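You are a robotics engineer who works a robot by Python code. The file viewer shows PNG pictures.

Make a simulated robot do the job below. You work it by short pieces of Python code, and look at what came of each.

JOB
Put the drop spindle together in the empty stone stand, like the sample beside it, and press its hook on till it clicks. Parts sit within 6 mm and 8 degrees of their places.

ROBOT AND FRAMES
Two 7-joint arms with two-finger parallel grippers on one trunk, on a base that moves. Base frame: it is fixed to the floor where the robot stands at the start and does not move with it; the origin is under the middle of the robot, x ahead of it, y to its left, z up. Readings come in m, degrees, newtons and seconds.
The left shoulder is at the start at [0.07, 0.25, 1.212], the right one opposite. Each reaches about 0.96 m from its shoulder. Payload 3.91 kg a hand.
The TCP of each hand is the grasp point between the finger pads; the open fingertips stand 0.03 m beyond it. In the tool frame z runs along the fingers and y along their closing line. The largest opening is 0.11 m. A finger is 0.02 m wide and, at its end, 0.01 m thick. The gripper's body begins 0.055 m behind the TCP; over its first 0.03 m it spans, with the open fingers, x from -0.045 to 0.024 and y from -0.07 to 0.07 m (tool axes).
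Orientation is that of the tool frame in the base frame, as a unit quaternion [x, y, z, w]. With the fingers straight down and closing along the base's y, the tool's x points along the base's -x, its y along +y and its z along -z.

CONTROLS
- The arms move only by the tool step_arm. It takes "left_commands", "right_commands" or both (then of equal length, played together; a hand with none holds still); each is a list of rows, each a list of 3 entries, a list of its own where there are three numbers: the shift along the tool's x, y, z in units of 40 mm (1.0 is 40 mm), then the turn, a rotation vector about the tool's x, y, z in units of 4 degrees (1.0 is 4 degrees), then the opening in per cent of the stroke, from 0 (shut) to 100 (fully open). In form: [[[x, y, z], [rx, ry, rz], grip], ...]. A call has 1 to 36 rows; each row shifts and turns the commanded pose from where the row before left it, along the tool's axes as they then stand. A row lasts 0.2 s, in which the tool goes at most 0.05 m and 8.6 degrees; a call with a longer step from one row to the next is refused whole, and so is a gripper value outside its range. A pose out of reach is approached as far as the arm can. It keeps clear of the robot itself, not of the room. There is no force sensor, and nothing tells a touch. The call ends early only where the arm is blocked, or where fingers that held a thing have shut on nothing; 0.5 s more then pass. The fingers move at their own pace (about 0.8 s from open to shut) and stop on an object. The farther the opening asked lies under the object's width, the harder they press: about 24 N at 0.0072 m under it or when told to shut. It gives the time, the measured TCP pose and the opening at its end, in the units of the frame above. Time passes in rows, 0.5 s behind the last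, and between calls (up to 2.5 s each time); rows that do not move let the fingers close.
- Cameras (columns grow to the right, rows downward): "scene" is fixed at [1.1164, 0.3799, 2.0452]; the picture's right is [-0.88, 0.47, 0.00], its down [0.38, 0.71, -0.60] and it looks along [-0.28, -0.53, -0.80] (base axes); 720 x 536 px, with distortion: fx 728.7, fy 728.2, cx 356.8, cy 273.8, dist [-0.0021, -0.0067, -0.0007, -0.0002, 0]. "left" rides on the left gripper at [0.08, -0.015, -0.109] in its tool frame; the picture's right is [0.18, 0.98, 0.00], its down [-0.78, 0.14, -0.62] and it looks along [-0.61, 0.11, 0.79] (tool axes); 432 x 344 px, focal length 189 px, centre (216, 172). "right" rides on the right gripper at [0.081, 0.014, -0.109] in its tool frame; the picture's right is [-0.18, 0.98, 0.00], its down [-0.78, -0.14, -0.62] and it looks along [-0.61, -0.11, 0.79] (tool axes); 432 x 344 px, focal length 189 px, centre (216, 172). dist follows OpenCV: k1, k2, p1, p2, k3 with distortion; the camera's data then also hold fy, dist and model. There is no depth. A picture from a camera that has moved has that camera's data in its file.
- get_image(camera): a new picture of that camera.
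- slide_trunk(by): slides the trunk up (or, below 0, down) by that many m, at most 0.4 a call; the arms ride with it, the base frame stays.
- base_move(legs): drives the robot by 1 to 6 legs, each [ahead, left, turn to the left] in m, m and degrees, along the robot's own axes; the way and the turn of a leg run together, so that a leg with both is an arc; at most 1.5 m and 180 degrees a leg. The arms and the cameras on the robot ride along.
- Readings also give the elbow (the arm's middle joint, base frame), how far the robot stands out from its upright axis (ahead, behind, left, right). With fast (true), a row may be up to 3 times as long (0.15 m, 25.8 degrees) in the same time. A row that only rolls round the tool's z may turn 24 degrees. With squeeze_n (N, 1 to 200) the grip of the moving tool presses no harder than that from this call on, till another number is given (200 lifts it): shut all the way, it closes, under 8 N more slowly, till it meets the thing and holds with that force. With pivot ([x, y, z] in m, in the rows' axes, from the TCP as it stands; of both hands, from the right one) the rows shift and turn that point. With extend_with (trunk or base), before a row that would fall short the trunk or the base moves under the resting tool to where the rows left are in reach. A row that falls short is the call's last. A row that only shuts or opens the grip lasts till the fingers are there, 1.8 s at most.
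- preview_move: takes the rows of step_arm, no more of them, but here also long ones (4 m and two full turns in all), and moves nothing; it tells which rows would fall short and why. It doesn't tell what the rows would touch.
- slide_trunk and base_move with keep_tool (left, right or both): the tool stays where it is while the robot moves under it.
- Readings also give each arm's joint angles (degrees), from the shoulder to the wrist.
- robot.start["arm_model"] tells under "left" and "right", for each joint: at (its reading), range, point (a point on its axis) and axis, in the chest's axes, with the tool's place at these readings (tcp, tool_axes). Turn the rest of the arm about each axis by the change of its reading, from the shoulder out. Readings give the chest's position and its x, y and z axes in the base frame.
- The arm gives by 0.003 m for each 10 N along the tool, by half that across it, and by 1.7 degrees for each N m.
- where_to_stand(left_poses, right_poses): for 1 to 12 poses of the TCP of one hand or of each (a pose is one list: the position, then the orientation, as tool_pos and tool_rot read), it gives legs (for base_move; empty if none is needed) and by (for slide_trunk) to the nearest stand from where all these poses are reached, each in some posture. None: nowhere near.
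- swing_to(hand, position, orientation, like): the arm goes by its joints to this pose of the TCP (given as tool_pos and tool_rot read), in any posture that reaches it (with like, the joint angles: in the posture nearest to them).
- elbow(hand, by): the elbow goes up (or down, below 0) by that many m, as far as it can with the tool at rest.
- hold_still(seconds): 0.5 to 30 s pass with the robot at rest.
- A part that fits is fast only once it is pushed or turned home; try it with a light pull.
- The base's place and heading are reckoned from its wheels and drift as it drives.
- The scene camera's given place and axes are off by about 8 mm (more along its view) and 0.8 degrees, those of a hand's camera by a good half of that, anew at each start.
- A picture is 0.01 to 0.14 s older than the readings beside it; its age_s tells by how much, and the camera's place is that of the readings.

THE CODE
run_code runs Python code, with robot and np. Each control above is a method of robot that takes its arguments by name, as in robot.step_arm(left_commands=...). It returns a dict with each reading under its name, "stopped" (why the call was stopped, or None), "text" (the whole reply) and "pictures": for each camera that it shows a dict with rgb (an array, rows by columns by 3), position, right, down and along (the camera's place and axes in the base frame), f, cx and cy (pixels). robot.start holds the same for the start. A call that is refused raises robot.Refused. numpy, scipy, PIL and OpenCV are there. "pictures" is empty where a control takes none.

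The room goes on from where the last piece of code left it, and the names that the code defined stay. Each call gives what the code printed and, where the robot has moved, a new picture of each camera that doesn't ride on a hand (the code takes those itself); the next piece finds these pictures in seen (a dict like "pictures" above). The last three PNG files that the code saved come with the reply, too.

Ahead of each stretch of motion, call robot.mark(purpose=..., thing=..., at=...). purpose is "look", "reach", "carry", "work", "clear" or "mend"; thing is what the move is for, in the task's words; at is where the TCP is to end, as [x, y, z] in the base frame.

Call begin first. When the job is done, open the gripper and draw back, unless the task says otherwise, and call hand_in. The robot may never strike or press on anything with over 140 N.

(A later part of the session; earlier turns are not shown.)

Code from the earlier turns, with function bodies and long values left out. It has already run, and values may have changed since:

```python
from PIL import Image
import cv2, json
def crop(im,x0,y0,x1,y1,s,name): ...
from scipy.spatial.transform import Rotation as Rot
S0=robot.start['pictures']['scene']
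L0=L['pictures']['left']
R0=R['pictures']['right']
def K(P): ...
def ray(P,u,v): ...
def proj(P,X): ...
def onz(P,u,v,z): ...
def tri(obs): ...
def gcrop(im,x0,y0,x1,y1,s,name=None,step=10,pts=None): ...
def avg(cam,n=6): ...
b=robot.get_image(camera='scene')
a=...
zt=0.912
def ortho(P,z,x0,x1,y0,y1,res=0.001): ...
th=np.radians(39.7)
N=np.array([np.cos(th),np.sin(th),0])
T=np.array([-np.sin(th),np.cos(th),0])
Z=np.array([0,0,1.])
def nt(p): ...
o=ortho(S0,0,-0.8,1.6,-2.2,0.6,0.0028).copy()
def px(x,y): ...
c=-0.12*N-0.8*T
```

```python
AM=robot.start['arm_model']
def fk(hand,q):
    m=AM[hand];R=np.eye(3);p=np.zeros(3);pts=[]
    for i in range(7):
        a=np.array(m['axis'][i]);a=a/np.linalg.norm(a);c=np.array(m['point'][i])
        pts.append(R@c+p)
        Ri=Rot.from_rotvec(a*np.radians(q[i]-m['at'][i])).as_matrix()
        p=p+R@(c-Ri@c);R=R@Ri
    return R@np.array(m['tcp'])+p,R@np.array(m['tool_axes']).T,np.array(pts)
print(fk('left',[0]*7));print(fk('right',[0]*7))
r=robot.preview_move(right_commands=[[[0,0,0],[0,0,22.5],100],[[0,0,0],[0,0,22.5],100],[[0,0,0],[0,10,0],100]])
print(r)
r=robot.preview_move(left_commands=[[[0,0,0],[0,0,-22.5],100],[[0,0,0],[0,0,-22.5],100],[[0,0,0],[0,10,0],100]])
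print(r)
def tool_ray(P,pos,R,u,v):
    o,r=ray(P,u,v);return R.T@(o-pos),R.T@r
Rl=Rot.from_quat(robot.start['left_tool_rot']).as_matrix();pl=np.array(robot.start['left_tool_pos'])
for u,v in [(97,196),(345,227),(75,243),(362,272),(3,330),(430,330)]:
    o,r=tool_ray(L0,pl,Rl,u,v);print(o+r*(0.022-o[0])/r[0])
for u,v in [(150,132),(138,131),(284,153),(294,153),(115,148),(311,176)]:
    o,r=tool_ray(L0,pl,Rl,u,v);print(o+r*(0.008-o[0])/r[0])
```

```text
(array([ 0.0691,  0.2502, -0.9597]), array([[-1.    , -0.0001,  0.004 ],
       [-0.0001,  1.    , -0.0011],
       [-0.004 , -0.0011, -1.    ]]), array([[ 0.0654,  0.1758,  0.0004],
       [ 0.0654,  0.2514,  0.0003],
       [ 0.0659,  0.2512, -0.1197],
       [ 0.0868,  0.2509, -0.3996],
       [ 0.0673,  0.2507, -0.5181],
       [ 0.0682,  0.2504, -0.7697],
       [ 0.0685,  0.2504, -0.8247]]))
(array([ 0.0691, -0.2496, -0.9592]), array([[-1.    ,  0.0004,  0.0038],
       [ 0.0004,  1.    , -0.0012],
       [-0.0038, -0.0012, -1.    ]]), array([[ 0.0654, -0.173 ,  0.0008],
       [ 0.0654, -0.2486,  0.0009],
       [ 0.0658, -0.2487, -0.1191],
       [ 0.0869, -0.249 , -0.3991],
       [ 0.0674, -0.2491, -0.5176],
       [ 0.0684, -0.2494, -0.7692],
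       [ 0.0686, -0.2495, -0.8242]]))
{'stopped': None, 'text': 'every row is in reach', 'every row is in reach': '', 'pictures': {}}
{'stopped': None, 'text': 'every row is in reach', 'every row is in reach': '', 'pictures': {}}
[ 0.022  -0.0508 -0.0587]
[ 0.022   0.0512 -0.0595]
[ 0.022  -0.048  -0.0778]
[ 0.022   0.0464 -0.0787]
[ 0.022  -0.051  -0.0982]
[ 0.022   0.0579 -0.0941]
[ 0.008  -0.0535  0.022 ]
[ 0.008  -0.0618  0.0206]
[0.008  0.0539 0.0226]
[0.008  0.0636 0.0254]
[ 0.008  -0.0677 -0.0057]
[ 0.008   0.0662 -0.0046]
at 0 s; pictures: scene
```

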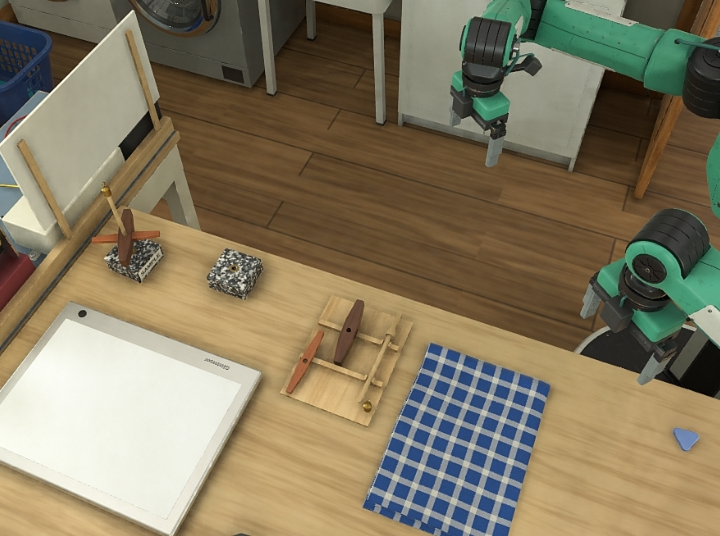

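```python
from scipy.optimize import least_squares
def W(n,t,z): return n*N+t*T+z*Z
def hd(h): return np.cos(np.radians(h))*N+np.sin(np.radians(h))*T
def ori(h,tilt,top=True):
    H=hd(h);a=np.radians(tilt)
    z=np.sin(a)*H-np.cos(a)*Z;x=(np.cos(a)*H+np.sin(a)*Z)*(1 if top else -1)
    return np.array([x,np.cross(z,x),z]).T
def rodr(a,t):
    Kx=np.array([[0,-a[2],a[1]],[a[2],0,-a[0]],[-a[1],a[0],0]]);return np.eye(3)+np.sin(t)*Kx+(1-np.cos(t))*Kx@Kx
AX={h:[np.array(a)/np.linalg.norm(a) for a in AM[h]['axis']] for h in AM};PT={h:np.array(AM[h]['point']) for h in AM}
def fk(hand,q):
    m=AM[hand];R=np.eye(3);p=np.zeros(3);pts=[];axs=[]
    for i in range(7):
        a=AX[hand][i];c=PT[hand][i]
        pts.append(R@c+p);axs.append(R@a)
        Ri=rodr(a,np.radians(q[i]-m['at'][i]))
        p=p+R@(c-Ri@c);R=R@Ri
    return R@np.array(m['tcp'])+p,R@np.array(m['tool_axes']).T,np.array(pts),np.array(axs)
def ik(hand,base,p,R,q0,it=60):
    cp,cR=base;p=cR.T@(p-cp);R=cR.T@R
    rg=np.array(AM[hand]['range']);mid=rg.mean(1);hw=(rg[:,1]-rg[:,0])/2;q=np.array(q0,float)
    for k in range(it):
        pp,RR,pts,axs=fk(hand,q)
        e=np.r_[p-pp,0.3*Rot.from_matrix(R@RR.T).as_rotvec()]
        J=np.vstack([np.cross(axs,pp-pts).T,0.3*axs.T])
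        Jp=J.T@np.linalg.inv(J@J.T+1e-4*np.eye(6))
        u=(q-mid)/hw;g=-0.1*u**5
        dq=Jp@e+(np.eye(7)-Jp@J)@g
        dq*=min(1,0.3/np.abs(dq).max())
        q=np.clip(q+np.degrees(dq),rg[:,0],rg[:,1])
    return q,np.linalg.norm(e),cp+cR@pts[3],(hw-np.abs(q-mid)).min()
def mkbase(n,t,h,z): return W(n,t,z),Rot.from_euler('z',39.7+h,degrees=True).as_matrix()
keys={'left':[('shaft',W(.49,-.628,.955),ori(0,-30,False)),('ins',W(.40,-.94,1.06),ori(-50,60,False)),('mid',W(.42,-.7,1.1),ori(90,0,True)),('thin',W(.48,-.745,.95),ori(0,45)),('thread',W(.36,-.66,1.06),ori(-50,45)),('hook',W(.578,-.615,.95),ori(-50,0)),('press',W(.414,-.952,1.16),ori(-50,0))],
'right':[('mid',W(.3,-.95,1.15),ori(90,0)),('watch',W(.30,-1.02,1.05),ori(30,45)),('thick',W(.41,-.70,.97),ori(5,35)),('thread',W(.41,-.80,1.06),ori(40,45)),('top',W(.37,-.985,1.15),ori(34,45)),('down',W(.37,-.985,1.0),ori(34,45)),('hook',W(.578,-.615,.95),ori(30,0)),('press',W(.414,-.952,1.16),ori(30,0))]}
for b in [(-.12,-.7,-10,1.40),(-.1,-.62,-15,1.45),(-.12,-.72,-15,1.5),(-.15,-.75,0,1.4)]:
    print('BASE',b);B=mkbase(*b)
    for h in keys:
        q=AM[h]['at']
        for n,p,R in keys[h]:
            q,e,el,mg=ik(h,B,p,R,q)
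            print(h,n,np.round(q),'err %.3f margin %.0f'%(e,mg),np.round(nt(el),2))
```

```text
BASE (-0.12, -0.7, -10, 1.4)
left shaft [  68.   25.  -95.   62.  -79.   89. -134.] err 0.000 margin 26 [ 0.35 -0.38  1.26]
left ins [  64.   13.  -99.  101. -164.   53. -102.] err 0.076 margin 0 [ 0.35 -0.45  1.23]
left mid [  92.   29. -110.  104.  -93.   72. -172.] err 0.065 margin 0 [ 0.37 -0.35  1.41]
left thin [ 110.  -23. -147.  100. -133.   36. -172.] err 0.287 margin 0 [ 0.3  -0.69  1.51]
left thread [ 119.   -1. -147.  135. -164.   51. -172.] err 0.303 margin 0 [ 0.34 -0.54  1.58]
left hook [  97.    3. -147.   49. -164.  -73. -172.] err 0.459 margin 0 [ 0.38 -0.52  1.44]
left press [ 126.  -23. -147.   68. -164.  -55. -172.] err 0.210 margin 0 [ 0.26 -0.68  1.6 ]
right mid [ 83.  47. -92. 123. -98.  86. -24.] err 0.000 margin 21 [ 0.13 -1.28  1.36]
right watch [  27.   69.  -59.  127. -142.   37.   26.] err 0.000 margin 17 [-0.08 -1.33  1.27]
right thick [  68.    8. -109.   96. -152.   70.   93.] err 0.000 margin 12 [ 0.26 -1.06  1.25]
right thread [  57.   35.  -85.  113. -145.   48.   37.] err 0.000 margin 19 [ 0.15 -1.22  1.22]
right top [  58.   64.  -73.  125. -124.   45.   23.] err 0.000 margin 19 [ 0.01 -1.33  1.3 ]
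right down [  30.   55.  -60.  113. -136.   38.   13.] err 0.000 margin 28 [-0.02 -1.29  1.2 ]
right hook [  66.  -23.  -83.    2. -112.   71.   -2.] err 0.095 margin 0 [ 0.26 -0.86  1.25]
right press [ 170.  -23.  -42.    2.  -72.  115. -172.] err 1.244 margin 0 [-0.02 -0.8   1.76]
BASE (-0.1, -0.62, -15, 1.45)
left shaft [  62.   22.  -93.   60.  -82.   84. -129.] err 0.000 margin 31 [ 0.39 -0.36  1.27]
left ins [  83.   -5. -130.   89. -164.   53.  -62.] err 0.075 margin 0 [ 0.39 -0.54  1.39]
left mid [ 129.  -22. -147.  107. -164.  -19.  -67.] err 0.245 margin 0 [ 0.27 -0.62  1.67]
left thin [  97.  -23. -147.   87. -119.   44. -172.] err 0.296 margin 0 [ 0.34 -0.65  1.48]
left thread [ 113.  -17. -147.  130. -164.   57. -172.] err 0.247 margin 0 [ 0.34 -0.61  1.58]
left hook [  95.    1. -147.   53. -164.  -63. -172.] err 0.450 margin 0 [ 0.41 -0.5   1.47]
left press [ 118.  -23. -147.   59. -164.  -55. -172.] err 0.233 margin 0 [ 0.3  -0.64  1.61]
right mid [  73.   52.  -88.  120. -105.   85.  -37.] err 0.000 margin 24 [ 0.06 -1.23  1.38]
right watch [  28.   70.  -63.  116. -125.   25.    4.] err 0.000 margin 28 [-0.12 -1.26  1.32]
right thick [  60.   15. -106.   96. -160.   65.   85.] err 0.000 margin 4 [ 0.2  -1.04  1.25]
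right thread [  50.   39.  -81.  109. -139.   40.   22.] err 0.000 margin 25 [ 0.08 -1.17  1.25]
right top [  53.   65.  -74.  117. -113.   37.    3.] err 0.000 margin 27 [-0.05 -1.26  1.35]
right down [  35.   56.  -69.  103. -120.   27.   -6.] err 0.000 margin 41 [-0.05 -1.23  1.26]
right hook [  61.  -23.  -88.    2. -109.   67.   -8.] err 0.051 margin 0 [ 0.25 -0.8   1.28]
right press [ 170.  -23.  -56.    2.  -79.  115. -172.] err 1.339 margin 0 [-0.01 -0.72  1.81]
BASE (-0.12, -0.72, -15, 1.5)
left shaft [  57.   28.  -91.   54.  -84.   83. -141.] err 0.000 margin 31 [ 0.35 -0.41  1.3 ]
left ins [  29.   17.  -68.   97. -164.   44. -131.] err 0.132 margin 0 [ 0.23 -0.45  1.17]
left mid [  90.   33. -123.  104.  -99.   58. -172.] err 0.047 margin 0 [ 0.39 -0.39  1.49]
left thin [  94.  -14. -147.   93. -141.   46. -172.] err 0.309 margin 0 [ 0.35 -0.69  1.51]
left thread [ 105.    3. -147.  131. -164.   58. -172.] err 0.351 margin 0 [ 0.39 -0.58  1.59]
left hook [  83.    9. -147.   36. -164.  -72. -172.] err 0.477 margin 0 [ 0.4  -0.55  1.44]
left press [ 119.  -23. -147.   75. -164.  -45. -172.] err 0.253 margin 0 [ 0.28 -0.74  1.66]
right mid [  72.   36.  -95.  114. -110.   82.  -25.] err 0.000 margin 30 [ 0.13 -1.27  1.4 ]
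right watch [  13.   50.  -48.  114. -143.   39.    6.] err 0.000 margin 21 [-0.13 -1.28  1.24]
right thick [  60.   -3. -114.   78. -157.   60.   93.] err 0.000 margin 7 [ 0.22 -1.03  1.29]
right thread [  46.   25.  -83.   98. -150.   42.   28.] err 0.000 margin 14 [ 0.1  -1.19  1.25]
right top [  43.   50.  -68.  116. -134.   44.   16.] err 0.000 margin 28 [-0.01 -1.31  1.31]
right down [  23.   39.  -56.   98. -137.   35.   -2.] err 0.000 margin 27 [-0.05 -1.25  1.21]
right hook [  54.  -17.  -78.   19. -132.   71.    8.] err 0.268 margin 6 [ 0.22 -0.89  1.3 ]
right press [  76.   27.  -94.   94. -103.   81.   23.] err 0.000 margin 34 [ 0.18 -1.23  1.41]
BASE (-0.15, -0.75, 0, 1.4)
left shaft [  69.    9.  -96.   40.  -81.   94. -149.] err 0.000 margin 21 [ 0.29 -0.46  1.26]
left ins [  53.   10.  -85.   95. -164.   44. -129.] err 0.030 margin 0 [ 0.23 -0.45  1.16]
left mid [  90.   22. -107.   94.  -91.   74. -172.] err 0.134 margin 0 [ 0.29 -0.37  1.4 ]
left thin [ 111.  -23. -147.   92. -141.   27. -172.] err 0.305 margin 0 [ 0.26 -0.66  1.52]
left thread [ 117.    6. -147.  126. -164.   38. -172.] err 0.375 margin 0 [ 0.28 -0.47  1.57]
left hook [  81.   -7. -147.   16. -164.  -96. -172.] err 0.451 margin 0 [ 0.29 -0.59  1.29]
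left press [ 121.  -23. -147.   58. -164.  -62. -172.] err 0.250 margin 0 [ 0.23 -0.66  1.58]
right mid [ 81.  51. -90. 125. -99.  87. -16.] err 0.000 margin 19 [ 0.18 -1.3   1.36]
right watch [  15.   72.  -50.  131. -154.   40.   41.] err 0.000 margin 10 [-0.03 -1.37  1.27]
right thick [  70.   11. -109.   94. -150.   71.   98.] err 0.000 margin 14 [ 0.28 -1.06  1.26]
right thread [  57.   39.  -84.  113. -150.   51.   46.] err 0.000 margin 14 [ 0.19 -1.24  1.23]
right top [  53.   69.  -69.  129. -132.   47.   34.] err 0.000 margin 15 [ 0.05 -1.36  1.31]
right down [  18.   56.  -48.  117. -145.   41.   22.] err 0.000 margin 19 [ 0.   -1.32  1.18]
right hook [  67.  -23.  -75.    2. -118.   71.    2.] err 0.073 margin 0 [ 0.26 -0.87  1.25]
right press [ 170.  -23.   -6.    2.  -49.  115. -172.] err 1.187 margin 0 [-0.04 -0.84  1.77]
at 0 s; pictures: none, as the robot has not moved
```

```python
def aik(hand,base,p,R,sw):
    # analytic IK at zero-config geometry; sw: 0 = elbow down, 90 = elbow out
    cp,cR=base;p=cR.T@(p-cp);R=cR.T@R
    s=1 if hand=='left' else -1
    p0,R0_,pts,ax=ZC[hand]
    S=pts[1];Wp=p-0.19*R[:,2];d=np.linalg.norm(Wp-S)
    tab=ETAB[hand]
    if d>tab[0,1] or d<tab[-1,1]: return None
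    q4=np.interp(-d,-tab[:,1],tab[:,0])
    R4=rodr(ax[3],np.radians(q4));w0=pts[3]+R4@(pts[5]-pts[3])-S;e0=pts[3]-S
    a0=w0/np.linalg.norm(w0);b0=e0-(e0@a0)*a0;b0/=np.linalg.norm(b0)
    a=(Wp-S)/d;dn=-Z+a[2]*a;dn/=np.linalg.norm(dn);out=s*np.cross(a,dn)
    b=np.cos(np.radians(sw))*dn+np.sin(np.radians(sw))*out
    Rs=np.array([a,b,np.cross(a,b)]).T@np.array([a0,b0,np.cross(a0,b0)])
    e=Rot.from_matrix(Rs).as_euler('YXZ',degrees=True)
    sg=[np.sign(ax[0][1]),np.sign(ax[1][0]),np.sign(ax[2][2])]
    q=list(e*sg)+[q4]
    Rw=(Rs@R4).T@R@R0_.T
    k=int(np.argmax(np.abs(ax[5])))
    e=Rot.from_matrix(Rw).as_euler('Z'+'XY'[k]+'Z',degrees=True)
    if ax[5][k]<0: e=np.array([e[0]+180,-e[1],e[2]+180])
    e=e*[np.sign(ax[4][2]),np.sign(ax[5][k]),np.sign(ax[6][2])];e=(e+180)%360-180
    q=np.array(q+list(e));rg=np.array(AM[hand]['range'])
    return q,np.minimum(q-rg[:,0],rg[:,1]-q).min(),cp+cR@(S+Rs@e0)
ZC={h:fk(h,[0]*7) for h in AM};ETAB={}
for h in AM:
    _,_,pts,ax=ZC[h]
    ETAB[h]=np.array([[a,np.linalg.norm(pts[3]+rodr(ax[3],np.radians(a))@(pts[5]-pts[3])-pts[1])] for a in np.arange(8,150,1.)])
def scan(h,B,n,p,R):
    res=[(sw,aik(h,B,p,R,sw)) for sw in range(0,131,5)];res=[(sw,r) for sw,r in res if r and r[1]>3]
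    if not res: print(h,n,'NONE');return
    sw,r=max(res,key=lambda x:min(x[1][1],30)-abs(x[0]-70)*.1)
    print(h,n,'sw',res[0][0],res[-1][0],len(res),'best',sw,np.round(r[0]),'m%.0f'%r[1],np.round(nt(r[2]),2))
keys={'left':[('shaftU',W(.49,-.628,.955),ori(0,-30,False)),('insU-50',W(.40,-.94,1.06),ori(-50,60,False)),('insU-20',W(.40,-.94,1.06),ori(-20,60,False)),('insU0',W(.40,-.94,1.06),ori(0,60,False)),('shaftT',W(.49,-.628,.955),ori(0,-30)),('insT',W(.40,-.94,1.06),ori(-60,60)),('thin',W(.48,-.745,.95),ori(0,45)),('thread',W(.36,-.66,1.06),ori(-50,45)),('hook',W(.578,-.615,.95),ori(-50,0)),('press',W(.414,-.952,1.16),ori(-50,0))],
'right':[('shaftU',W(.49,-.628,.955),ori(0,-30,False)),('insU-30',W(.40,-.94,1.06),ori(-30,60,False)),('insU0',W(.40,-.94,1.06),ori(0,60,False)),('watch',W(.30,-1.02,1.05),ori(50,45)),('thick',W(.41,-.70,.97),ori(5,35)),('thread',W(.41,-.80,1.06),ori(40,45)),('top',W(.37,-.985,1.15),ori(34,45)),('down',W(.37,-.985,1.0),ori(34,45)),('hook',W(.578,-.615,.95),ori(30,0)),('press',W(.414,-.952,1.16),ori(30,0))]}
for b in [(-.12,-.68,-12,1.40),(-.1,-.62,-15,1.45),(-.15,-.64,-15,1.36)]:
    print('BASE',b);B=mkbase(*b)
    for h in keys:
        for n,p,R in keys[h]: scan(h,B,n,p,R)
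```

```text
BASE (-0.12, -0.68, -12, 1.4)
left shaftU sw 50 130 17 best 100 [  72.   25. -103.   63.  -72.   84. -133.] m31 [ 0.37 -0.37  1.28]
left insU-50 NONE
left insU-20 sw 0 130 14 best 15 [  22.   -8.  -56.   93.  148.   72. -129.] m15 [ 0.13 -0.55  1.04]
left insU0 sw 0 120 16 best 30 [  33.  -10.  -68.   84.  149.   93. -105.] m13 [ 0.19 -0.58  1.08]
left shaftT sw 50 130 17 best 100 [  72.   25. -103.   63.  -72.   84.   47.] m31 [ 0.37 -0.37  1.28]
left insT NONE
left thin sw 0 130 12 best 120 [  83.    9. -133.   94. -150.   69.  130.] m14 [ 0.39 -0.48  1.34]
left thread sw 0 85 18 best 55 [  19.   43.  -48.  130. -155.   62.   26.] m9 [ 0.16 -0.21  1.12]
left hook sw 25 130 22 best 70 [  56.   28.  -69.   69. -119.   82.   -1.] m33 [ 0.33 -0.35  1.2 ]
left press sw 45 130 18 best 75 [  78.   -5.  -81.   69. -105.   95.   35.] m18 [ 0.36 -0.59  1.32]
right shaftU NONE
right insU-30 sw 0 130 13 best 0 [   2.   -1.  -24.  115.  142.   70. -141.] m22 [-0.07 -0.93  1.  ]
right insU0 NONE
right watch sw 0 120 25 best 70 [   9.   58.  -28.  118. -104.   51.  -31.] m26 [-0.12 -1.27  1.18]
right thick sw 70 130 13 best 110 [  82.    2. -125.   97. -145.   60.  107.] m19 [ 0.28 -1.02  1.33]
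right thread sw 0 115 24 best 70 [  51.   35.  -77.  112. -141.   50.   27.] m23 [ 0.11 -1.2   1.19]
right top sw 0 120 25 best 70 [  37.   57.  -47.  123. -120.   55.    9.] m21 [-0.03 -1.29  1.23]
right down sw 0 110 23 best 70 [  24.   51.  -50.  111. -130.   41.    1.] m33 [-0.05 -1.26  1.17]
right hook NONE
right press sw 60 130 15 best 95 [ 90.  37. -97. 100. -92.  82.  21.] m33 [ 0.17 -1.23  1.4 ]
BASE (-0.1, -0.62, -15, 1.45)
left shaftU sw 35 130 20 best 90 [  63.   22.  -94.   59.  -81.   84. -130.] m31 [ 0.39 -0.36  1.28]
left insU-50 NONE
left insU-20 sw 0 120 13 best 25 [  28.   -9.  -65.   81.  148.   73. -113.] m14 [ 0.19 -0.52  1.11]
left insU0 sw 15 100 9 best 40 [ 39. -14. -77.  70. 155.  93. -91.] m9 [ 0.23 -0.57  1.16]
left shaftT sw 30 130 21 best 90 [ 63.  22. -94.  59. -81.  84.  50.] m31 [ 0.39 -0.36  1.28]
left insT NONE
left thin sw 0 130 14 best 5 [ 12.  -4. -36.  84. 147.  68.  57.] m17 [ 0.11 -0.46  1.06]
left thread NONE
left hook sw 25 130 22 best 70 [  53.   24.  -72.   66. -121.   77.    4.] m38 [ 0.36 -0.33  1.23]
left press sw 30 130 21 best 70 [  73.  -11.  -80.   60. -112.   93.   35.] m12 [ 0.36 -0.59  1.34]
right shaftU NONE
right insU-30 sw 0 55 12 best 0 [  -2.    1.  -18.  112.  147.   59. -143.] m17 [-0.1  -0.88  1.05]
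right insU0 NONE
right watch sw 0 125 26 best 70 [  5.  55. -24. 109. -97.  52. -48.] m35 [-0.15 -1.2   1.22]
right thick sw 85 130 10 best 120 [  83.    1. -135.   96. -152.   53.  115.] m12 [ 0.28 -0.97  1.38]
right thread sw 0 105 22 best 70 [  44.   39.  -74.  109. -139.   43.   16.] m25 [ 0.06 -1.16  1.22]
right top sw 0 120 25 best 70 [  27.   57.  -40.  117. -115.   50.   -6.] m27 [-0.07 -1.23  1.26]
right down sw 0 130 25 best 70 [  18.   50.  -45.  103. -119.   37.  -18.] m41 [-0.08 -1.19  1.2 ]
right hook NONE
right press sw 50 130 17 best 90 [ 80.  41. -92.  99. -99.  83.  14.] m32 [ 0.14 -1.19  1.4 ]
BASE (-0.15, -0.64, -15, 1.36)
left shaftU sw 55 130 16 best 105 [  78.   24. -108.   60.  -65.   85. -134.] m30 [ 0.37 -0.37  1.28]
left insU-50 NONE
left insU-20 sw 0 130 15 best 120 [  93.   -9. -125.   89. -150.   74.  -58.] m14 [ 0.34 -0.6   1.37]
left insU0 sw 10 125 15 best 100 [  81.  -11. -111.   79. -151.   94.  -63.] m12 [ 0.32 -0.61  1.29]
left shaftT sw 50 130 17 best 105 [  78.   24. -108.   60.  -65.   84.   46.] m31 [ 0.37 -0.37  1.28]
left insT NONE
left thin sw 0 130 14 best 115 [  84.   12. -126.   92. -146.   70.  123.] m18 [ 0.37 -0.45  1.31]
left thread sw 10 105 20 best 70 [  43.   48.  -67.  129. -152.   62.   43.] m12 [ 0.24 -0.19  1.16]
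left hook sw 20 130 23 best 70 [  60.   26.  -69.   65. -117.   84.    0.] m31 [ 0.33 -0.34  1.18]
left press sw 40 130 19 best 75 [  82.   -9.  -78.   58. -104.   97.   30.] m14 [ 0.33 -0.59  1.31]
right shaftU NONE
right insU-30 sw 0 130 12 best 0 [   9.   -3.  -20.  113.  148.   71. -149.] m16 [-0.06 -0.89  0.97]
right insU0 NONE
right watch sw 0 120 25 best 70 [ 24.  58. -35. 112. -95.  55. -35.] m32 [-0.14 -1.25  1.17]
right thick sw 60 130 15 best 110 [  85.    5. -121.   96. -141.   57.   98.] m23 [ 0.23 -1.02  1.32]
right thread sw 0 125 26 best 70 [  56.   34.  -73.  108. -130.   51.   17.] m34 [ 0.07 -1.17  1.17]
right top sw 0 120 25 best 70 [  49.   55.  -51.  115. -110.   57.    1.] m29 [-0.05 -1.25  1.21]
right down sw 0 120 25 best 70 [  34.   50.  -52.  106. -118.   44.   -7.] m38 [-0.07 -1.23  1.15]
right hook NONE
right press sw 60 130 15 best 95 [ 93.  34. -96.  91. -88.  85.  12.] m30 [ 0.13 -1.18  1.38]
at 0 s; pictures: none, as the robot has not moved
```

```python
import itertools,time
def marg(h,B,p,R,sws=(75,90)):
    rs=[aik(h,B,p,R,sw) for sw in sws]
    if rs[0] is None: return -50
    return max(min(r[1],r[0][3]-15,r[0][5]-5) for r in rs)
common=[('left',W(.49,-.628,.955),ori(0,-33,False)),('left',W(.48,-.745,.95),ori(0,35)),('left',W(.42,-.68,1.06),ori(-55,45)),('left',W(.578,-.615,.95),ori(-50,0)),('left',W(.414,-.952,1.16),ori(-50,0)),
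('right',W(.41,-.70,.97),ori(5,35)),('right',W(.42,-.78,1.06),ori(35,45)),('right',W(.37,-.985,1.15),ori(34,45)),('right',W(.37,-.985,1.0),ori(34,45))]
out=[];t0=time.time()
for b in itertools.product([-.1,-.15,-.2],[-.62,-.68,-.74],[-20,-10,0],[1.22,1.28,1.34]):
    B=mkbase(*b);m=[marg(h,B,p,R) for h,p,R in common]
    if min(m)<5: continue
    u=[marg('left',B,W(.414,-.952,1.05)-.015*hd(h),ori(h,57,False)) for h in (-130,-110,-90,-70,-50,-30,-10)]
    t=[marg('left',B,W(.414,-.952,1.05)-.015*hd(h),ori(h,57)) for h in (-90,-70)]
    el=nt(aik('right',B,*common[-1][1:],80)[2])
    print(b,np.round(m),np.round(u),np.round(t),np.round(el,2))
print(time.time()-t0)
```

```text
(-0.1, -0.62, -20, 1.22) [18. 23. 10. 31. 16. 29. 27. 26. 26.] [38. 30.  8. 22. 12. 11. 12.] [35. 22.] [-0.05 -1.26  1.12]
(-0.1, -0.62, -20, 1.28) [22. 23. 12. 35. 20. 22. 28. 25. 29.] [38. 31.  9. 16.  5.  6. 10.] [31. 15.] [-0.06 -1.25  1.15]
(-0.1, -0.62, -20, 1.34) [25. 18. 15. 39. 20. 17. 29. 25. 33.] [36. 34.  9.  9. -2.  0.  7.] [26.  9.] [-0.06 -1.24  1.18]
(-0.1, -0.62, -10, 1.28) [19. 24. 19. 35.  5. 20. 20. 18. 22.] [22. 29. -5. 21.  7.  6.  8.] [30. 21.] [-0.06 -1.25  1.14]
(-0.1, -0.62, -10, 1.34) [22. 20. 20. 39.  6. 14. 23. 18. 27.] [21. 28. -1. 15.  1.  1.  6.] [25. 15.] [-0.06 -1.24  1.18]
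(-0.1, -0.68, -20, 1.22) [17. 24.  6. 31. 16. 26. 28. 22. 22.] [47. 30.  7. 23. 11. 10.  9.] [36. 22.] [-0.02 -1.31  1.12]
(-0.1, -0.68, -20, 1.28) [20. 20.  8. 35. 20. 23. 29. 21. 25.] [46. 31.  7. 16.  3.  4.  9.] [31. 15.] [-0.02 -1.3   1.15]
(-0.1, -0.68, -20, 1.34) [23. 15. 11. 39. 24. 18. 24. 21. 30.] [45. 35.  7.  9. -5. -2.  5.] [27.  8.] [-0.03 -1.29  1.18]
(-0.1, -0.68, -10, 1.22) [15. 27. 13. 31. 15. 28. 20. 14. 15.] [32. 33. -5. 27. 13. 11. 13.] [35. 27.] [-0.01 -1.32  1.11]
(-0.1, -0.68, -10, 1.28) [18. 22. 15. 35. 15. 22. 21. 13. 18.] [32. 38. -4. 21.  5.  5.  9.] [31. 21.] [-0.02 -1.31  1.14]
(-0.1, -0.68, -10, 1.34) [21. 17. 18. 39. 16. 16. 20. 14. 23.] [30. 37. -0. 15. -2. -1.  5.] [26. 14.] [-0.02 -1.3   1.17]
(-0.1, -0.74, -20, 1.28) [18. 18.  5. 35. 20. 17. 28. 18. 23.] [53. 33.  2. 17.  1.  1.  8.] [32. 17.] [ 0.02 -1.34  1.15]
(-0.1, -0.74, -20, 1.34) [21. 11.  9. 39. 24. 16. 21. 19. 27.] [53. 37.  2. 10. -7. -5.  3.] [27.  9.] [ 0.01 -1.33  1.18]
(-0.1, -0.74, -10, 1.22) [13. 26. 11. 31. 16. 28. 23. 12. 13.] [41. 34. -5. 29. 12. 10. 13.] [36. 28.] [ 0.04 -1.36  1.11]
(-0.1, -0.74, -10, 1.28) [16. 20. 12. 35. 20. 23. 24. 11. 16.] [40. 39. -1. 22.  4.  3.  8.] [31. 22.] [ 0.03 -1.35  1.14]
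(-0.1, -0.74, -10, 1.34) [20. 14. 15. 39. 24. 18. 16. 12. 21.] [39. 39.  3. 16. -4. -4.  3.] [27. 15.] [ 0.03 -1.35  1.17]
(-0.1, -0.74, 0, 1.22) [11. 27. 18. 31. 11. 26. 15.  5.  6.] [26. 34.  4. 31. 15. 10. 12.] [36. 34.] [ 0.05 -1.36  1.11]
(-0.15, -0.62, -20, 1.22) [15. 28. 18. 31. 16. 31. 36. 34. 35.] [36. 35. -5. 28. 14. 11. 13.] [34. 28.] [-0.06 -1.25  1.12]
(-0.15, -0.62, -20, 1.28) [18. 24. 19. 35. 19. 25. 37. 33. 37.] [35. 41. -2. 22.  7.  6. 10.] [30. 22.] [-0.07 -1.24  1.15]
(-0.15, -0.62, -20, 1.34) [21. 19. 22. 39. 19. 20. 35. 34. 37.] [33. 38.  2. 17.  0.  1.  6.] [25. 16.] [-0.07 -1.23  1.18]
(-0.15, -0.68, -20, 1.22) [13. 27. 14. 31. 16. 25. 37. 30. 31.] [45. 35. -4. 28. 13. 10. 13.] [35. 29.] [-0.03 -1.3   1.12]
(-0.15, -0.68, -20, 1.28) [17. 21. 15. 35. 20. 24. 37. 29. 34.] [44. 40. -1. 23.  5.  4.  8.] [31. 22.] [-0.03 -1.29  1.15]
(-0.15, -0.68, -20, 1.34) [20. 16. 19. 39. 24. 21. 30. 30. 37.] [42. 39.  4. 17. -2. -2.  4.] [26. 16.] [-0.04 -1.28  1.18]
(-0.15, -0.68, -10, 1.22) [11. 28. 21. 31. 13. 30. 29. 22. 23.] [29. 37.  5. 31. 16. 11. 13.] [35. 34.] [-0.02 -1.31  1.12]
(-0.15, -0.68, -10, 1.28) [15. 23. 23. 35. 14. 24. 30. 22. 26.] [28. 36.  8. 27.  8.  6.  8.] [31. 28.] [-0.02 -1.3   1.15]
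(-0.15, -0.68, -10, 1.34) [18. 19. 26. 40. 15. 18. 24. 22. 30.] [26. 35. 14. 24.  1. -0.  4.] [27. 23.] [-0.03 -1.29  1.18]
(-0.15, -0.74, -20, 1.22) [12. 26. 12. 31. 16. 17. 37. 28. 29.] [53. 36. -1. 29. 12.  9. 12.] [36. 29.] [ 0.01 -1.34  1.12]
(-0.15, -0.74, -20, 1.28) [15. 19. 13. 35. 20. 17. 33. 27. 31.] [52. 42.  3. 25.  4.  2.  7.] [32. 24.] [ 0.   -1.33  1.15]
(-0.15, -0.74, -20, 1.34) [18. 14. 17. 39. 24. 15. 27. 28. 33.] [51. 41.  8. 18. -3. -5.  2.] [27. 18.] [-0.   -1.32  1.18]
(-0.15, -0.74, -10, 1.22) [10. 27. 19. 31. 16. 28. 31. 20. 21.] [38. 42.  7. 30. 15. 10. 12.] [36. 36.] [ 0.03 -1.35  1.12]
(-0.15, -0.74, -10, 1.28) [13. 22. 20. 35. 20. 25. 29. 19. 24.] [37. 44. 11. 27.  7.  4.  7.] [32. 30.] [ 0.02 -1.34  1.15]
(-0.15, -0.74, -10, 1.34) [17. 16. 23. 39. 24. 20. 22. 20. 28.] [35. 43. 17. 20.  0. -3.  2.] [28. 25.] [ 0.01 -1.33  1.18]
(-0.15, -0.74, 0, 1.22) [ 7. 29. 27. 31.  9. 29. 23. 13. 14.] [22. 31. 19. 22. 18. 12. 12.] [35. 35.] [ 0.04 -1.36  1.11]
(-0.15, -0.74, 0, 1.28) [11. 24. 28. 35. 10. 23. 25. 12. 17.] [21. 30. 23. 23. 11.  5.  7.] [33. 32.] [ 0.03 -1.35  1.14]
(-0.15, -0.74, 0, 1.34) [14. 19. 31. 39. 10. 18. 17. 13. 22.] [19. 29. 26. 19.  4. -1.  3.] [29. 27.] [ 0.02 -1.34  1.17]
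(-0.2, -0.62, -20, 1.22) [11. 29. 26. 31. 15. 30. 46. 43. 43.] [32. 40.  8. 30. 17. 12. 13.] [34. 35.] [-0.07 -1.23  1.13]
(-0.2, -0.62, -20, 1.28) [14. 25. 27. 35. 17. 28. 43. 42. 41.] [31. 39. 12. 26. 10.  7.  9.] [30. 30.] [-0.07 -1.23  1.16]
(-0.2, -0.62, -20, 1.34) [17. 20. 29. 40. 17. 24. 39. 43. 37.] [26. 38. 17. 22.  3.  2.  5.] [26. 25.] [-0.07 -1.21  1.19]
(-0.2, -0.68, -20, 1.22) [10. 28. 22. 31. 16. 23. 41. 39. 40.] [42. 44.  9. 30. 16. 11. 12.] [35. 36.] [-0.04 -1.28  1.12]
(-0.2, -0.68, -20, 1.28) [13. 23. 24. 35. 20. 22. 39. 38. 41.] [40. 46. 12. 26.  9.  5.  8.] [31. 31.] [-0.05 -1.27  1.15]
(-0.2, -0.68, -20, 1.34) [17. 18. 26. 40. 24. 21. 35. 39. 36.] [38. 44. 17. 21.  1. -1.  3.] [27. 26.] [-0.05 -1.26  1.19]
(-0.2, -0.68, -10, 1.22) [ 7. 30. 30. 31. 10. 31. 38. 31. 32.] [24. 34. 20. 22. 19. 13. 13.] [36. 36.] [-0.03 -1.29  1.12]
(-0.2, -0.68, -10, 1.28) [11. 25. 31. 35. 11. 26. 37. 30. 34.] [22. 33. 23. 23. 12.  7.  8.] [32. 31.] [-0.03 -1.29  1.15]
(-0.2, -0.68, -10, 1.34) [14. 21. 34. 33. 12. 21. 30. 31. 37.] [19. 31. 27. 19.  5.  1.  4.] [29. 26.] [-0.04 -1.28  1.18]
(-0.2, -0.74, -20, 1.22) [ 9. 27. 20. 31. 16. 15. 34. 37. 38.] [47. 44. 12. 28. 16. 10. 12.] [37. 37.] [-0.01 -1.32  1.12]
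(-0.2, -0.74, -20, 1.28) [12. 21. 22. 35. 20. 15. 33. 36. 40.] [49. 47. 16. 25.  8.  3.  6.] [33. 33.] [-0.01 -1.31  1.15]
(-0.2, -0.74, -20, 1.34) [15. 16. 25. 40. 24. 14. 33. 37. 37.] [47. 45. 20. 21.  1. -3.  1.] [29. 28.] [-0.02 -1.3   1.18]
(-0.2, -0.74, -10, 1.22) [ 7. 29. 28. 31. 16. 26. 41. 29. 29.] [33. 42. 21. 20. 19. 12. 12.] [37. 36.] [ 0.01 -1.33  1.12]
(-0.2, -0.74, -10, 1.28) [10. 24. 29. 35. 20. 26. 34. 28. 32.] [32. 41. 24. 22. 12.  5.  7.] [34. 32.] [ 0.   -1.33  1.15]
(-0.2, -0.74, -10, 1.34) [13. 19. 32. 38. 22. 23. 27. 29. 33.] [30. 40. 29. 18.  5. -1.  2.] [30. 27.] [-0.   -1.32  1.18]
(-0.2, -0.74, 0, 1.28) [ 7. 26. 37. 25.  6. 25. 30. 20. 25.] [13. 26. 31.  9. 16.  7.  8.] [32. 30.] [ 0.01 -1.34  1.15]
0.490114688873291
at 0 s; pictures: none, as the robot has not moved
```

```python
def panel_clear(el,wr):
    s=np.linspace(0,1,20)[:,None];P=np.array([nt(x) for x in el*(1-s)+wr*s])
    lo=np.array([0.05,-1.40,0.5]);hi=np.array([0.5,-1.30,1.2])
    return np.linalg.norm(np.maximum(0,np.maximum(lo-P,P-hi)),axis=1).min()
for b in itertools.product([-.1,-.14,-.18],[-.48,-.53,-.58],[-35,-29,-23],[1.212]):
    B=mkbase(*b);m=[marg(h,B,p,R) for h,p,R in common]
    if min(m)<5: continue
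    u=[marg('left',B,W(.414,-.952,1.05)-.015*hd(h),ori(h,57,False)) for h in (-90,-80,-70,-60,-50)]
    p,R=common[-1][1:]
    el=aik('right',B,p,R,80)[2]
    print(b,np.round(m),np.round(u),np.round(nt(el),2),round(panel_clear(el,p-.19*R[:,2]),2))
```

```text
(-0.1, -0.48, -35, 1.212) [24. 19. 13. 30. 15. 35. 42. 51. 50.] [19. 31. 21. 16. 13.] [-0.11 -1.1   1.13] 0.21
(-0.1, -0.53, -35, 1.212) [23. 18.  7. 30. 15. 31. 40. 46. 47.] [21. 29. 20. 15. 12.] [-0.1  -1.15  1.12] 0.18
(-0.1, -0.53, -29, 1.212) [22. 20. 12. 30. 15. 32. 35. 41. 41.] [15. 32. 22. 16. 13.] [-0.1  -1.16  1.12] 0.17
(-0.1, -0.53, -23, 1.212) [20. 22. 16. 30.  6. 30. 30. 36. 37.] [ 9. 31. 24. 18. 14.] [-0.09 -1.17  1.12] 0.17
(-0.1, -0.58, -29, 1.212) [21. 20.  7. 30. 15. 31. 34. 36. 36.] [17. 31. 20. 15. 12.] [-0.08 -1.21  1.12] 0.14
(-0.1, -0.58, -23, 1.212) [20. 22. 11. 30. 15. 30. 29. 31. 32.] [11. 32. 23. 16. 13.] [-0.08 -1.22  1.12] 0.13
(-0.14, -0.48, -35, 1.212) [20. 22. 18. 30. 15. 34. 46. 51. 50.] [ 7. 31. 25. 18. 15.] [-0.11 -1.09  1.13] 0.22
(-0.14, -0.53, -35, 1.212) [20. 22. 12. 30. 15. 28. 42. 52. 48.] [10. 32. 23. 17. 13.] [-0.1  -1.14  1.13] 0.19
(-0.14, -0.53, -29, 1.212) [18. 24. 17. 30. 15. 35. 43. 48. 48.] [ 4. 29. 26. 18. 15.] [-0.1  -1.16  1.12] 0.18
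(-0.14, -0.58, -35, 1.212) [19. 22.  8. 30. 15. 22. 38. 48. 47.] [11. 32. 22. 16. 12.] [-0.09 -1.19  1.12] 0.15
(-0.14, -0.58, -29, 1.212) [18. 23. 12. 30. 15. 29. 42. 43. 43.] [ 5. 30. 24. 17. 13.] [-0.08 -1.2   1.12] 0.14
(-0.14, -0.58, -23, 1.212) [16. 25. 17. 30. 15. 32. 36. 38. 38.] [-1. 25. 27. 19. 15.] [-0.08 -1.21  1.12] 0.13
(-0.18, -0.53, -35, 1.212) [17. 25. 18. 30. 15. 24. 38. 53. 48.] [-2. 25. 28. 19. 15.] [-0.11 -1.13  1.13] 0.2
(-0.18, -0.53, -29, 1.212) [15. 27. 23. 30. 12. 32. 45. 53. 48.] [-5. 19. 31. 21. 16.] [-0.1  -1.14  1.13] 0.19
(-0.18, -0.58, -35, 1.212) [16. 25. 14. 30. 15. 19. 34. 53. 46.] [-1. 26. 27. 18. 14.] [-0.09 -1.17  1.13] 0.17
(-0.18, -0.58, -29, 1.212) [15. 27. 18. 30. 15. 26. 41. 51. 47.] [-6. 21. 29. 20. 15.] [-0.09 -1.19  1.13] 0.15
(-0.18, -0.58, -23, 1.212) [13. 29. 23. 30. 13. 33. 44. 45. 45.] [-1. 15. 33. 22. 17.] [-0.08 -1.2   1.12] 0.14
at 0 s; pictures: none, as the robot has not moved
```

```python
robot.mark(purpose='reach',thing='spindle shaft',at=[0.79,-0.296,1.207])
ST=dict(robot.start)
r=robot.base_move(legs=[[0.200,-0.504,10.7]]);ST.update(r);print(r['text'])
PIC={}
def pose(h): return np.array(ST[h+'_tool_pos']),Rot.from_quat(ST[h+'_tool_rot']).as_matrix()
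def snap(tag,cams=('left','right','scene')):
    for c in cams:
        P=avg(c,4)
        if c!='scene': P['tp'],P['tR']=pose(c)
        P['poses']={h:pose(h) for h in ('left','right')};P['w']={h:ST[h+'_gripper_width'] for h in ('left','right')}
        P['cam']=c;PIC[c[0].upper()+tag]=P
def show(k,name,s=3,pts=None): gcrop(PIC[k]['rgb'],0,0,PIC[k]['rgb'].shape[1],PIC[k]['rgb'].shape[0] if k[0]=='S' else 260,s,name,step=20,pts=pts)
snap('1');show('L1','a.png');show('R1','b.png')
```

```text
t: 3.6
left_tool_pos: [0.8019, -0.3059, 1.2081]
left_tool_rot: [-0.09, 0.996, 0.001, -0.001]
left_gripper_width: 0.1099
left_joint angles: [98.3, 25.7, -73.1, 93.8, -80.8, 109.7, -109.1]
left_elbow: [0.6087, -0.0145, 1.2693]
right_tool_pos: [0.8014, -0.7965, 1.145]
right_tool_rot: [-0.09, 0.996, 0.001, -0.002]
right_gripper_width: 0.1099
right_joint angles: [73.3, 68.9, -49.3, 114.2, -85.0, 115.1, -135.7]
right_elbow: [0.5863, -1.0588, 1.1815]
trunk travel left (down, up): [-0.647, 0.293]
robot x, y, heading: [0.2554, -0.485, 10.3]
stands out: [0.622, 0.29, 0.482, 0.702]
chest position: [0.2588, -0.4898, 1.2115]
chest axes: [[0.9839, 0.1785, -0.004], [-0.1785, 0.9839, 0.0016], [0.0042, -0.0008, 1.0]]
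at 4 s; pictures: scene, a.png, b.png
```

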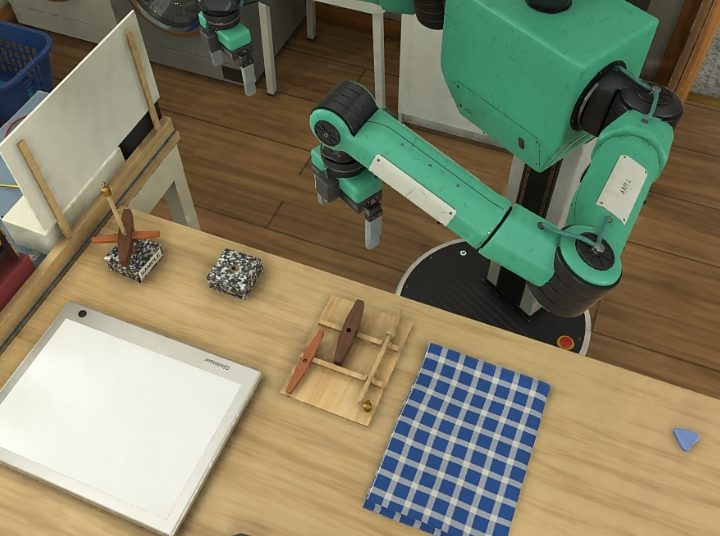

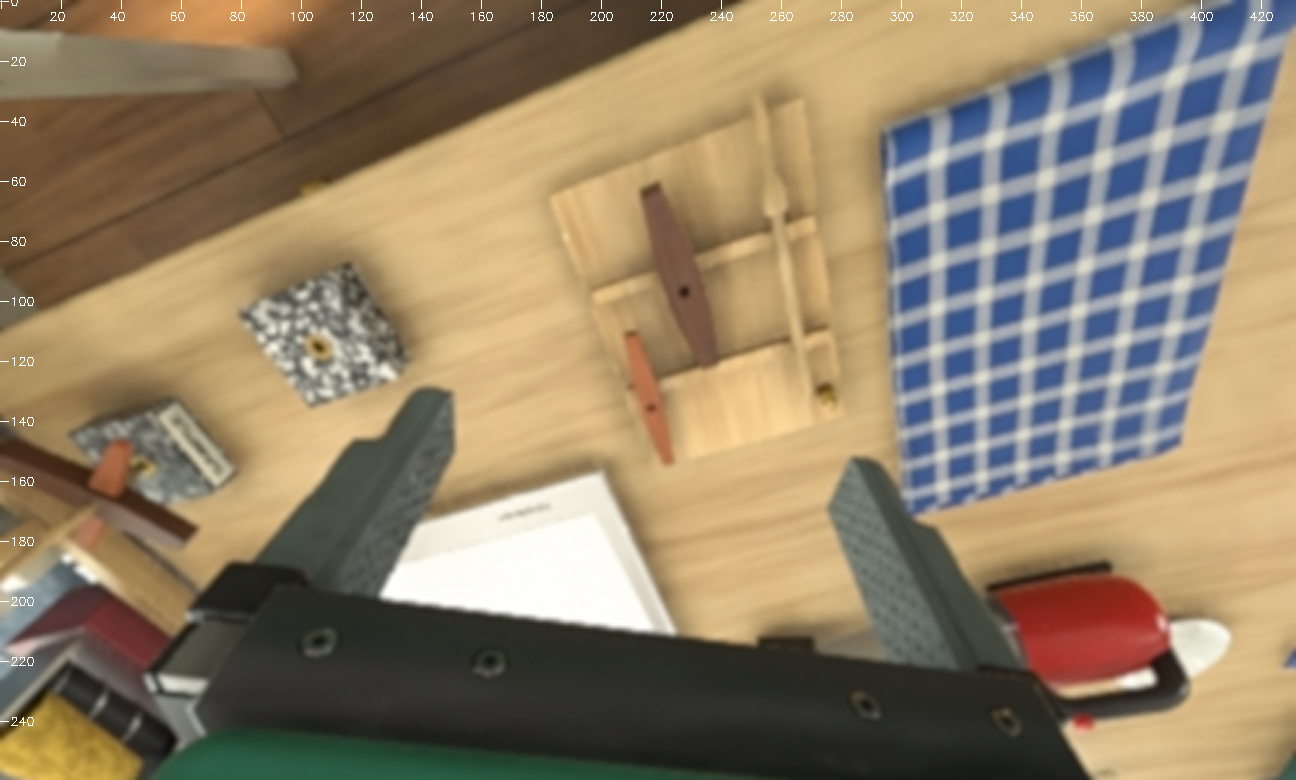

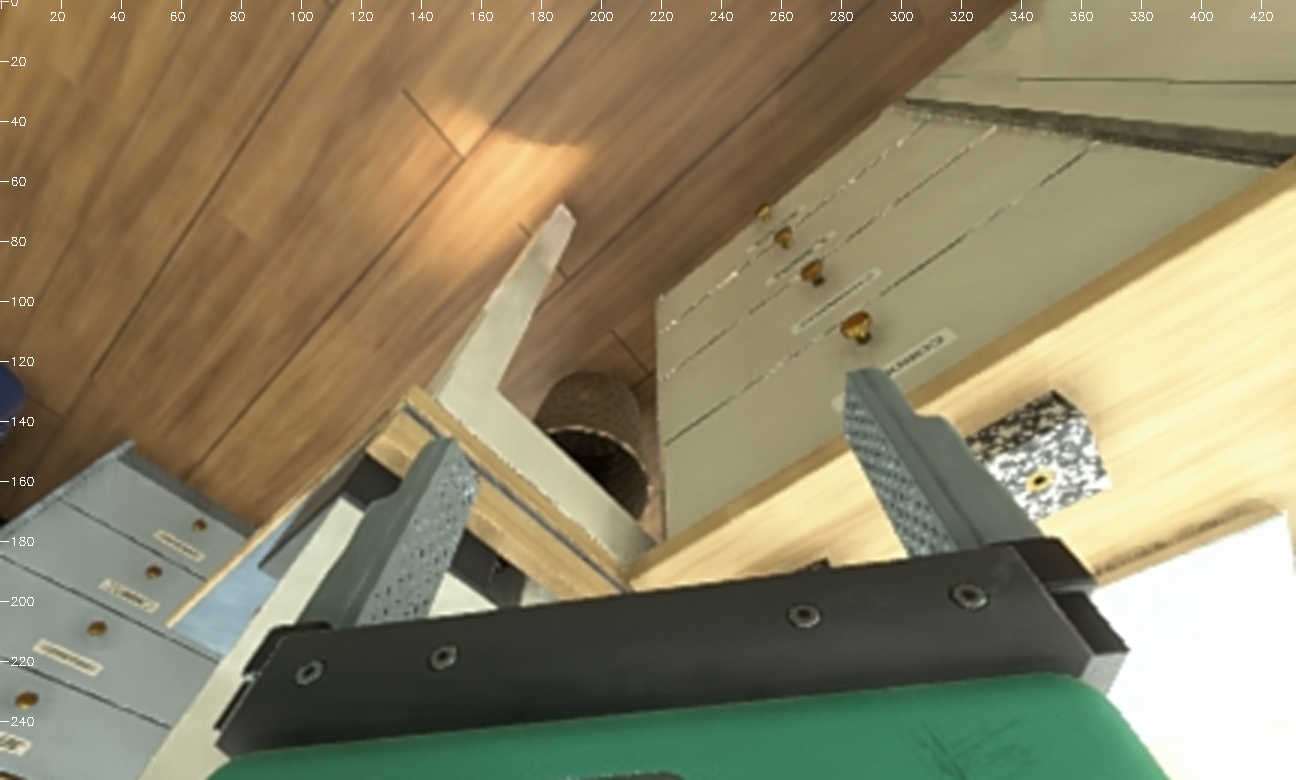

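```python
L1=PIC['L1'];R1=PIC['R1'];S1=PIC['S1']
gcrop(L1['rgb'],170,20,310,180,7,'a.png')
a=gcrop(L1['rgb'],70,75,150,145,7);b=gcrop(R1['rgb'],305,115,385,185,7);c=gcrop(S1['rgb'],195,240,275,310,7)
Image.fromarray(np.hstack([a,b,c])).save('b.png')
for a in [[(S1,233.6,267.6),(L1,106,114.5),(R1,346,159.7)],[(L1,106,114.5),(R1,346,159.7)],[(S1,348.2,329.5),(L1,227.7,97)],[(L0,66.3,155.8),(L1,227.7,97)],[(L0,95,109.5),(L1,293,43)],[(L0,181,195),(L1,302,172)],[(L0,71,105),(L1,267,32.5)]]:
    X,e=tri(a);print(nt(X),e)
```

```text
[ 0.4021 -0.9877  0.9154] [array([-11.2,  -0.3]), array([ 0.4, -5.3]), array([ 7. , -3.3])]
[ 0.4119 -1.0008  0.9069] [array([ 0.2, -0.6]), array([-0.1,  0.6])]
[ 0.4541 -0.719   0.9305] [array([-9.4, -1.7]), array([ 7.6, -5.2])]
[ 0.4662 -0.7365  0.9005] [array([0.3, 0.5]), array([-0.1, -0.7])]
[ 0.4195 -0.5884  0.8737] [array([0.2, 0.3]), array([ 0. , -0.4])]
[ 0.7617 -0.589   0.8619] [array([0.2, 0.8]), array([-0.1, -0.9])]
[ 0.3858 -0.6322  0.8693] [array([0.6, 0.8]), array([ 0. , -1.2])]
at 4 s; pictures: a.png, b.png
```

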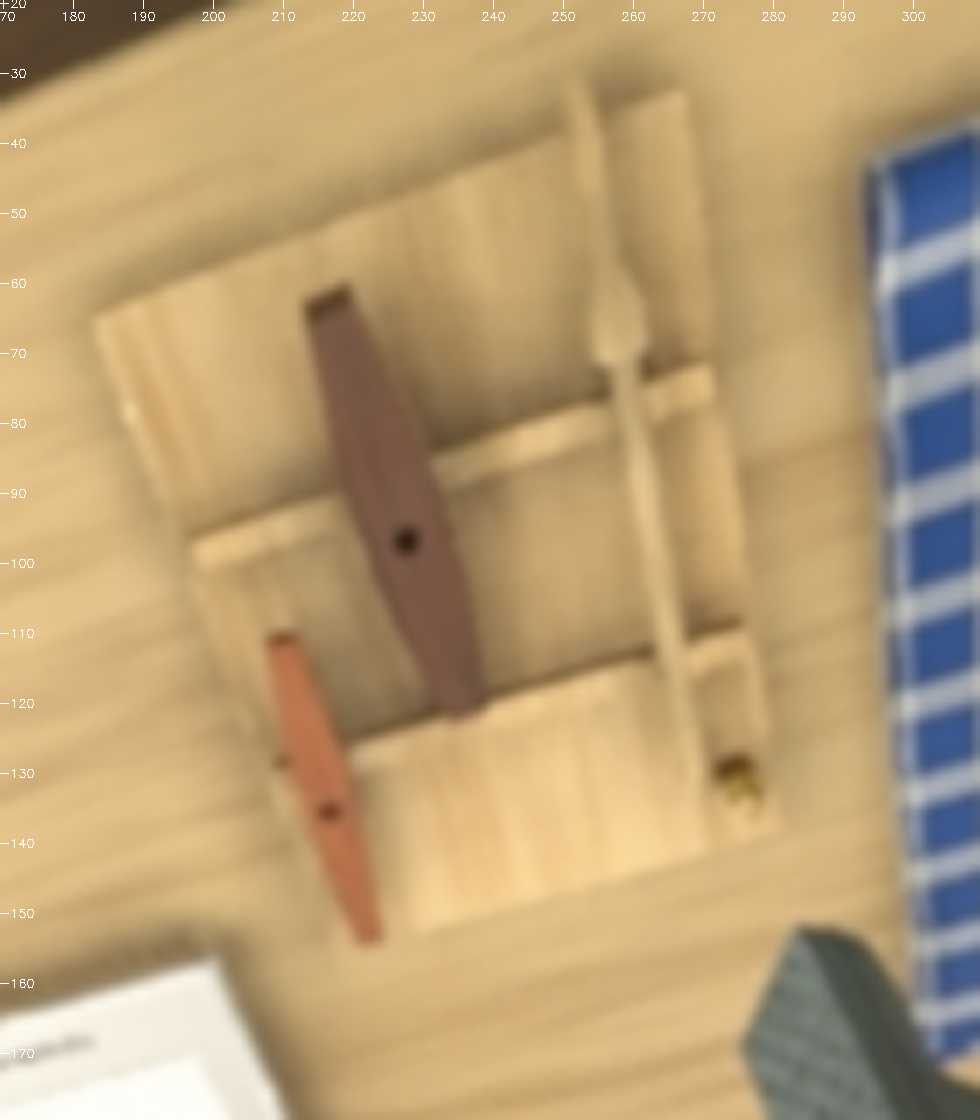

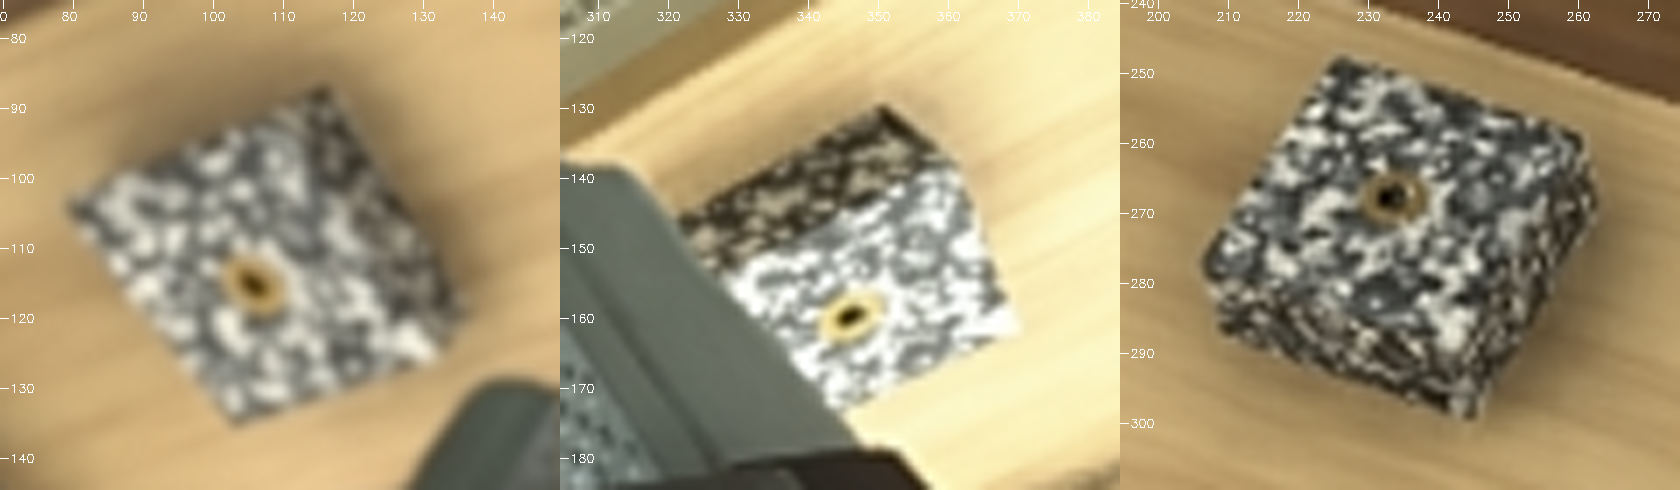

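```python
from scipy.spatial.transform import Slerp, RotationSpline
from scipy.interpolate import PchipInterpolator
CMD={h:pose(h) for h in ('left','right')};GRIP={'left':100.,'right':100.}
def pct(w): return float(np.clip(w/0.11*100,0,100))
def dense(h,wps,v,w):
    ps=[CMD[h][0]]+[np.array(x[0],float) for x in wps];Rs=Rot.from_matrix([CMD[h][1]]+[x[1] for x in wps])
    gs=[GRIP[h]]
    for x in wps: gs.append(x[2] if len(x)>2 and x[2] is not None else gs[-1])
    d=[max(np.linalg.norm(ps[i+1]-ps[i])/v,np.degrees((Rs[i].inv()*Rs[i+1]).magnitude())/w,1e-3) for i in range(len(wps))]
    k=np.r_[0,np.cumsum(d)];s=np.linspace(0,k[-1],400)
    P=PchipInterpolator(k,np.array(ps))(s);R=(Slerp(k,Rs) if len(wps)==1 else RotationSpline(k,Rs))(s)
    c=np.r_[0,np.cumsum(np.maximum(np.maximum(np.linalg.norm(np.diff(P,axis=0),axis=1)/v,np.degrees((R[:-1].inv()*R[1:]).magnitude())/w),1e-7))]
    return c,P,R,np.interp(s,k,gs)
def plan(left=None,right=None,v=0.04,w=8.0,nmin=2):
    D={h:dense(h,x,v,w) for h,x in (('left',left),('right',right)) if x}
    tot=max(d[0][-1] for d in D.values());n=nmin
    while True:
        wt=np.array([min(1,(i+.8)/2.2,(n-i-.2)/2.2) for i in range(n)])
        if wt.sum()>=tot: break
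        n+=1
    f=np.cumsum(wt)/wt.sum();out={};path={}
    for h,(c,P,R,G) in D.items():
        s=np.minimum(f*c[-1],c[-1]);Pp=np.array([np.interp(s,c,P[:,i]) for i in range(3)]).T;RR=Slerp(c,R)(s).as_matrix();g=np.interp(s,c,G)
        p0,R0_=CMD[h];rows=[]
        for p,Rm,gg in zip(Pp,RR,g):
            rows.append([(R0_.T@(p-p0)/0.04).tolist(),(np.degrees(Rot.from_matrix(R0_.T@Rm).as_rotvec())/4).tolist(),float(gg)]);p0,R0_=p,Rm
        out[h+'_commands']=rows;path[h]=(Pp,RR,g)
    return out,path
def report(hs=('left','right')):
    for h in hs:
        p,R=pose(h);print(h,'nt',nt(p),'err mm',np.round(1000*nt(p-CMD[h][0]),1),'deg',np.round(nt(np.degrees(Rot.from_matrix(R@CMD[h][1].T).as_rotvec())),2),'w',ST[h+'_gripper_width'],'q',ST[h+'_joint angles'],'el',np.round(nt(np.array(ST[h+'_elbow'])),2))
    print('t',ST['t'],'stopped',ST['stopped'],'chest',ST['chest position'],ST['robot x, y, heading'])
def go(left=None,right=None,v=0.04,w=8.0,nmin=2,dry=False,**kw):
    out,path=plan(left,right,v,w,nmin)
    pv=robot.preview_move(**out)['text']
    if dry or 'every row is in reach' not in pv:
        print('PREVIEW',[len(x) for x in out.values()],pv);return False
    r=robot.step_arm(**out,**kw);ST.update(r)
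    for h,(P,R,g) in path.items(): CMD[h]=(P[-1],R[-1]);GRIP[h]=float(g[-1])
    if r['stopped']: print(r['text'])
    report(list(path));return not r['stopped']
def grip(h,g,**kw):
    r=robot.step_arm(**{h+'_commands':[[[0,0,0],[0,0,0],g]]},**kw);ST.update(r);GRIP[h]=g;report([h])
for p in [(252,30),(257.7,71),(269,133)]: print(nt(onz(L1,*p,0.89)))
pl=W(0.49,-0.668,1.01)
robot.mark(purpose='reach',thing='spindle shaft',at=pl.tolist())
if go(left=[(pl,ori(0,-33,False),pct(.05))],right=[(W(0.27,-1.04,1.06),ori(55,32),pct(.07))]):
    snap('2');show('L2','a.png');show('R2','b.png')
```

```text
[ 0.3732 -0.6616  0.89  ]
[ 0.442  -0.6651  0.89  ]
[ 0.5864 -0.6662  0.89  ]
left nt [ 0.4901 -0.6671  1.0079] err mm [ 0.1  0.9 -2.1] deg [-0.18  0.16 -0.13] w 0.0491 q [83.7, 37.9, -86.2, 81.9, -63.1, 98.1, -104.8] el [ 0.46 -0.32  1.18]
right nt [ 0.2692 -1.0381  1.063 ] err mm [-0.8  1.9  3. ] deg [ 0.19 -0.12 -0.06] w 0.0711 q [71.0, 57.7, -63.0, 104.2, -76.6, 78.1, -41.0] el [-0.15 -1.19  1.15]
t 8.0 stopped None chest [0.2607, -0.4878, 1.2114] [0.2553, -0.4849, 10.3]
at 8 s; pictures: scene, a.png, b.png
```

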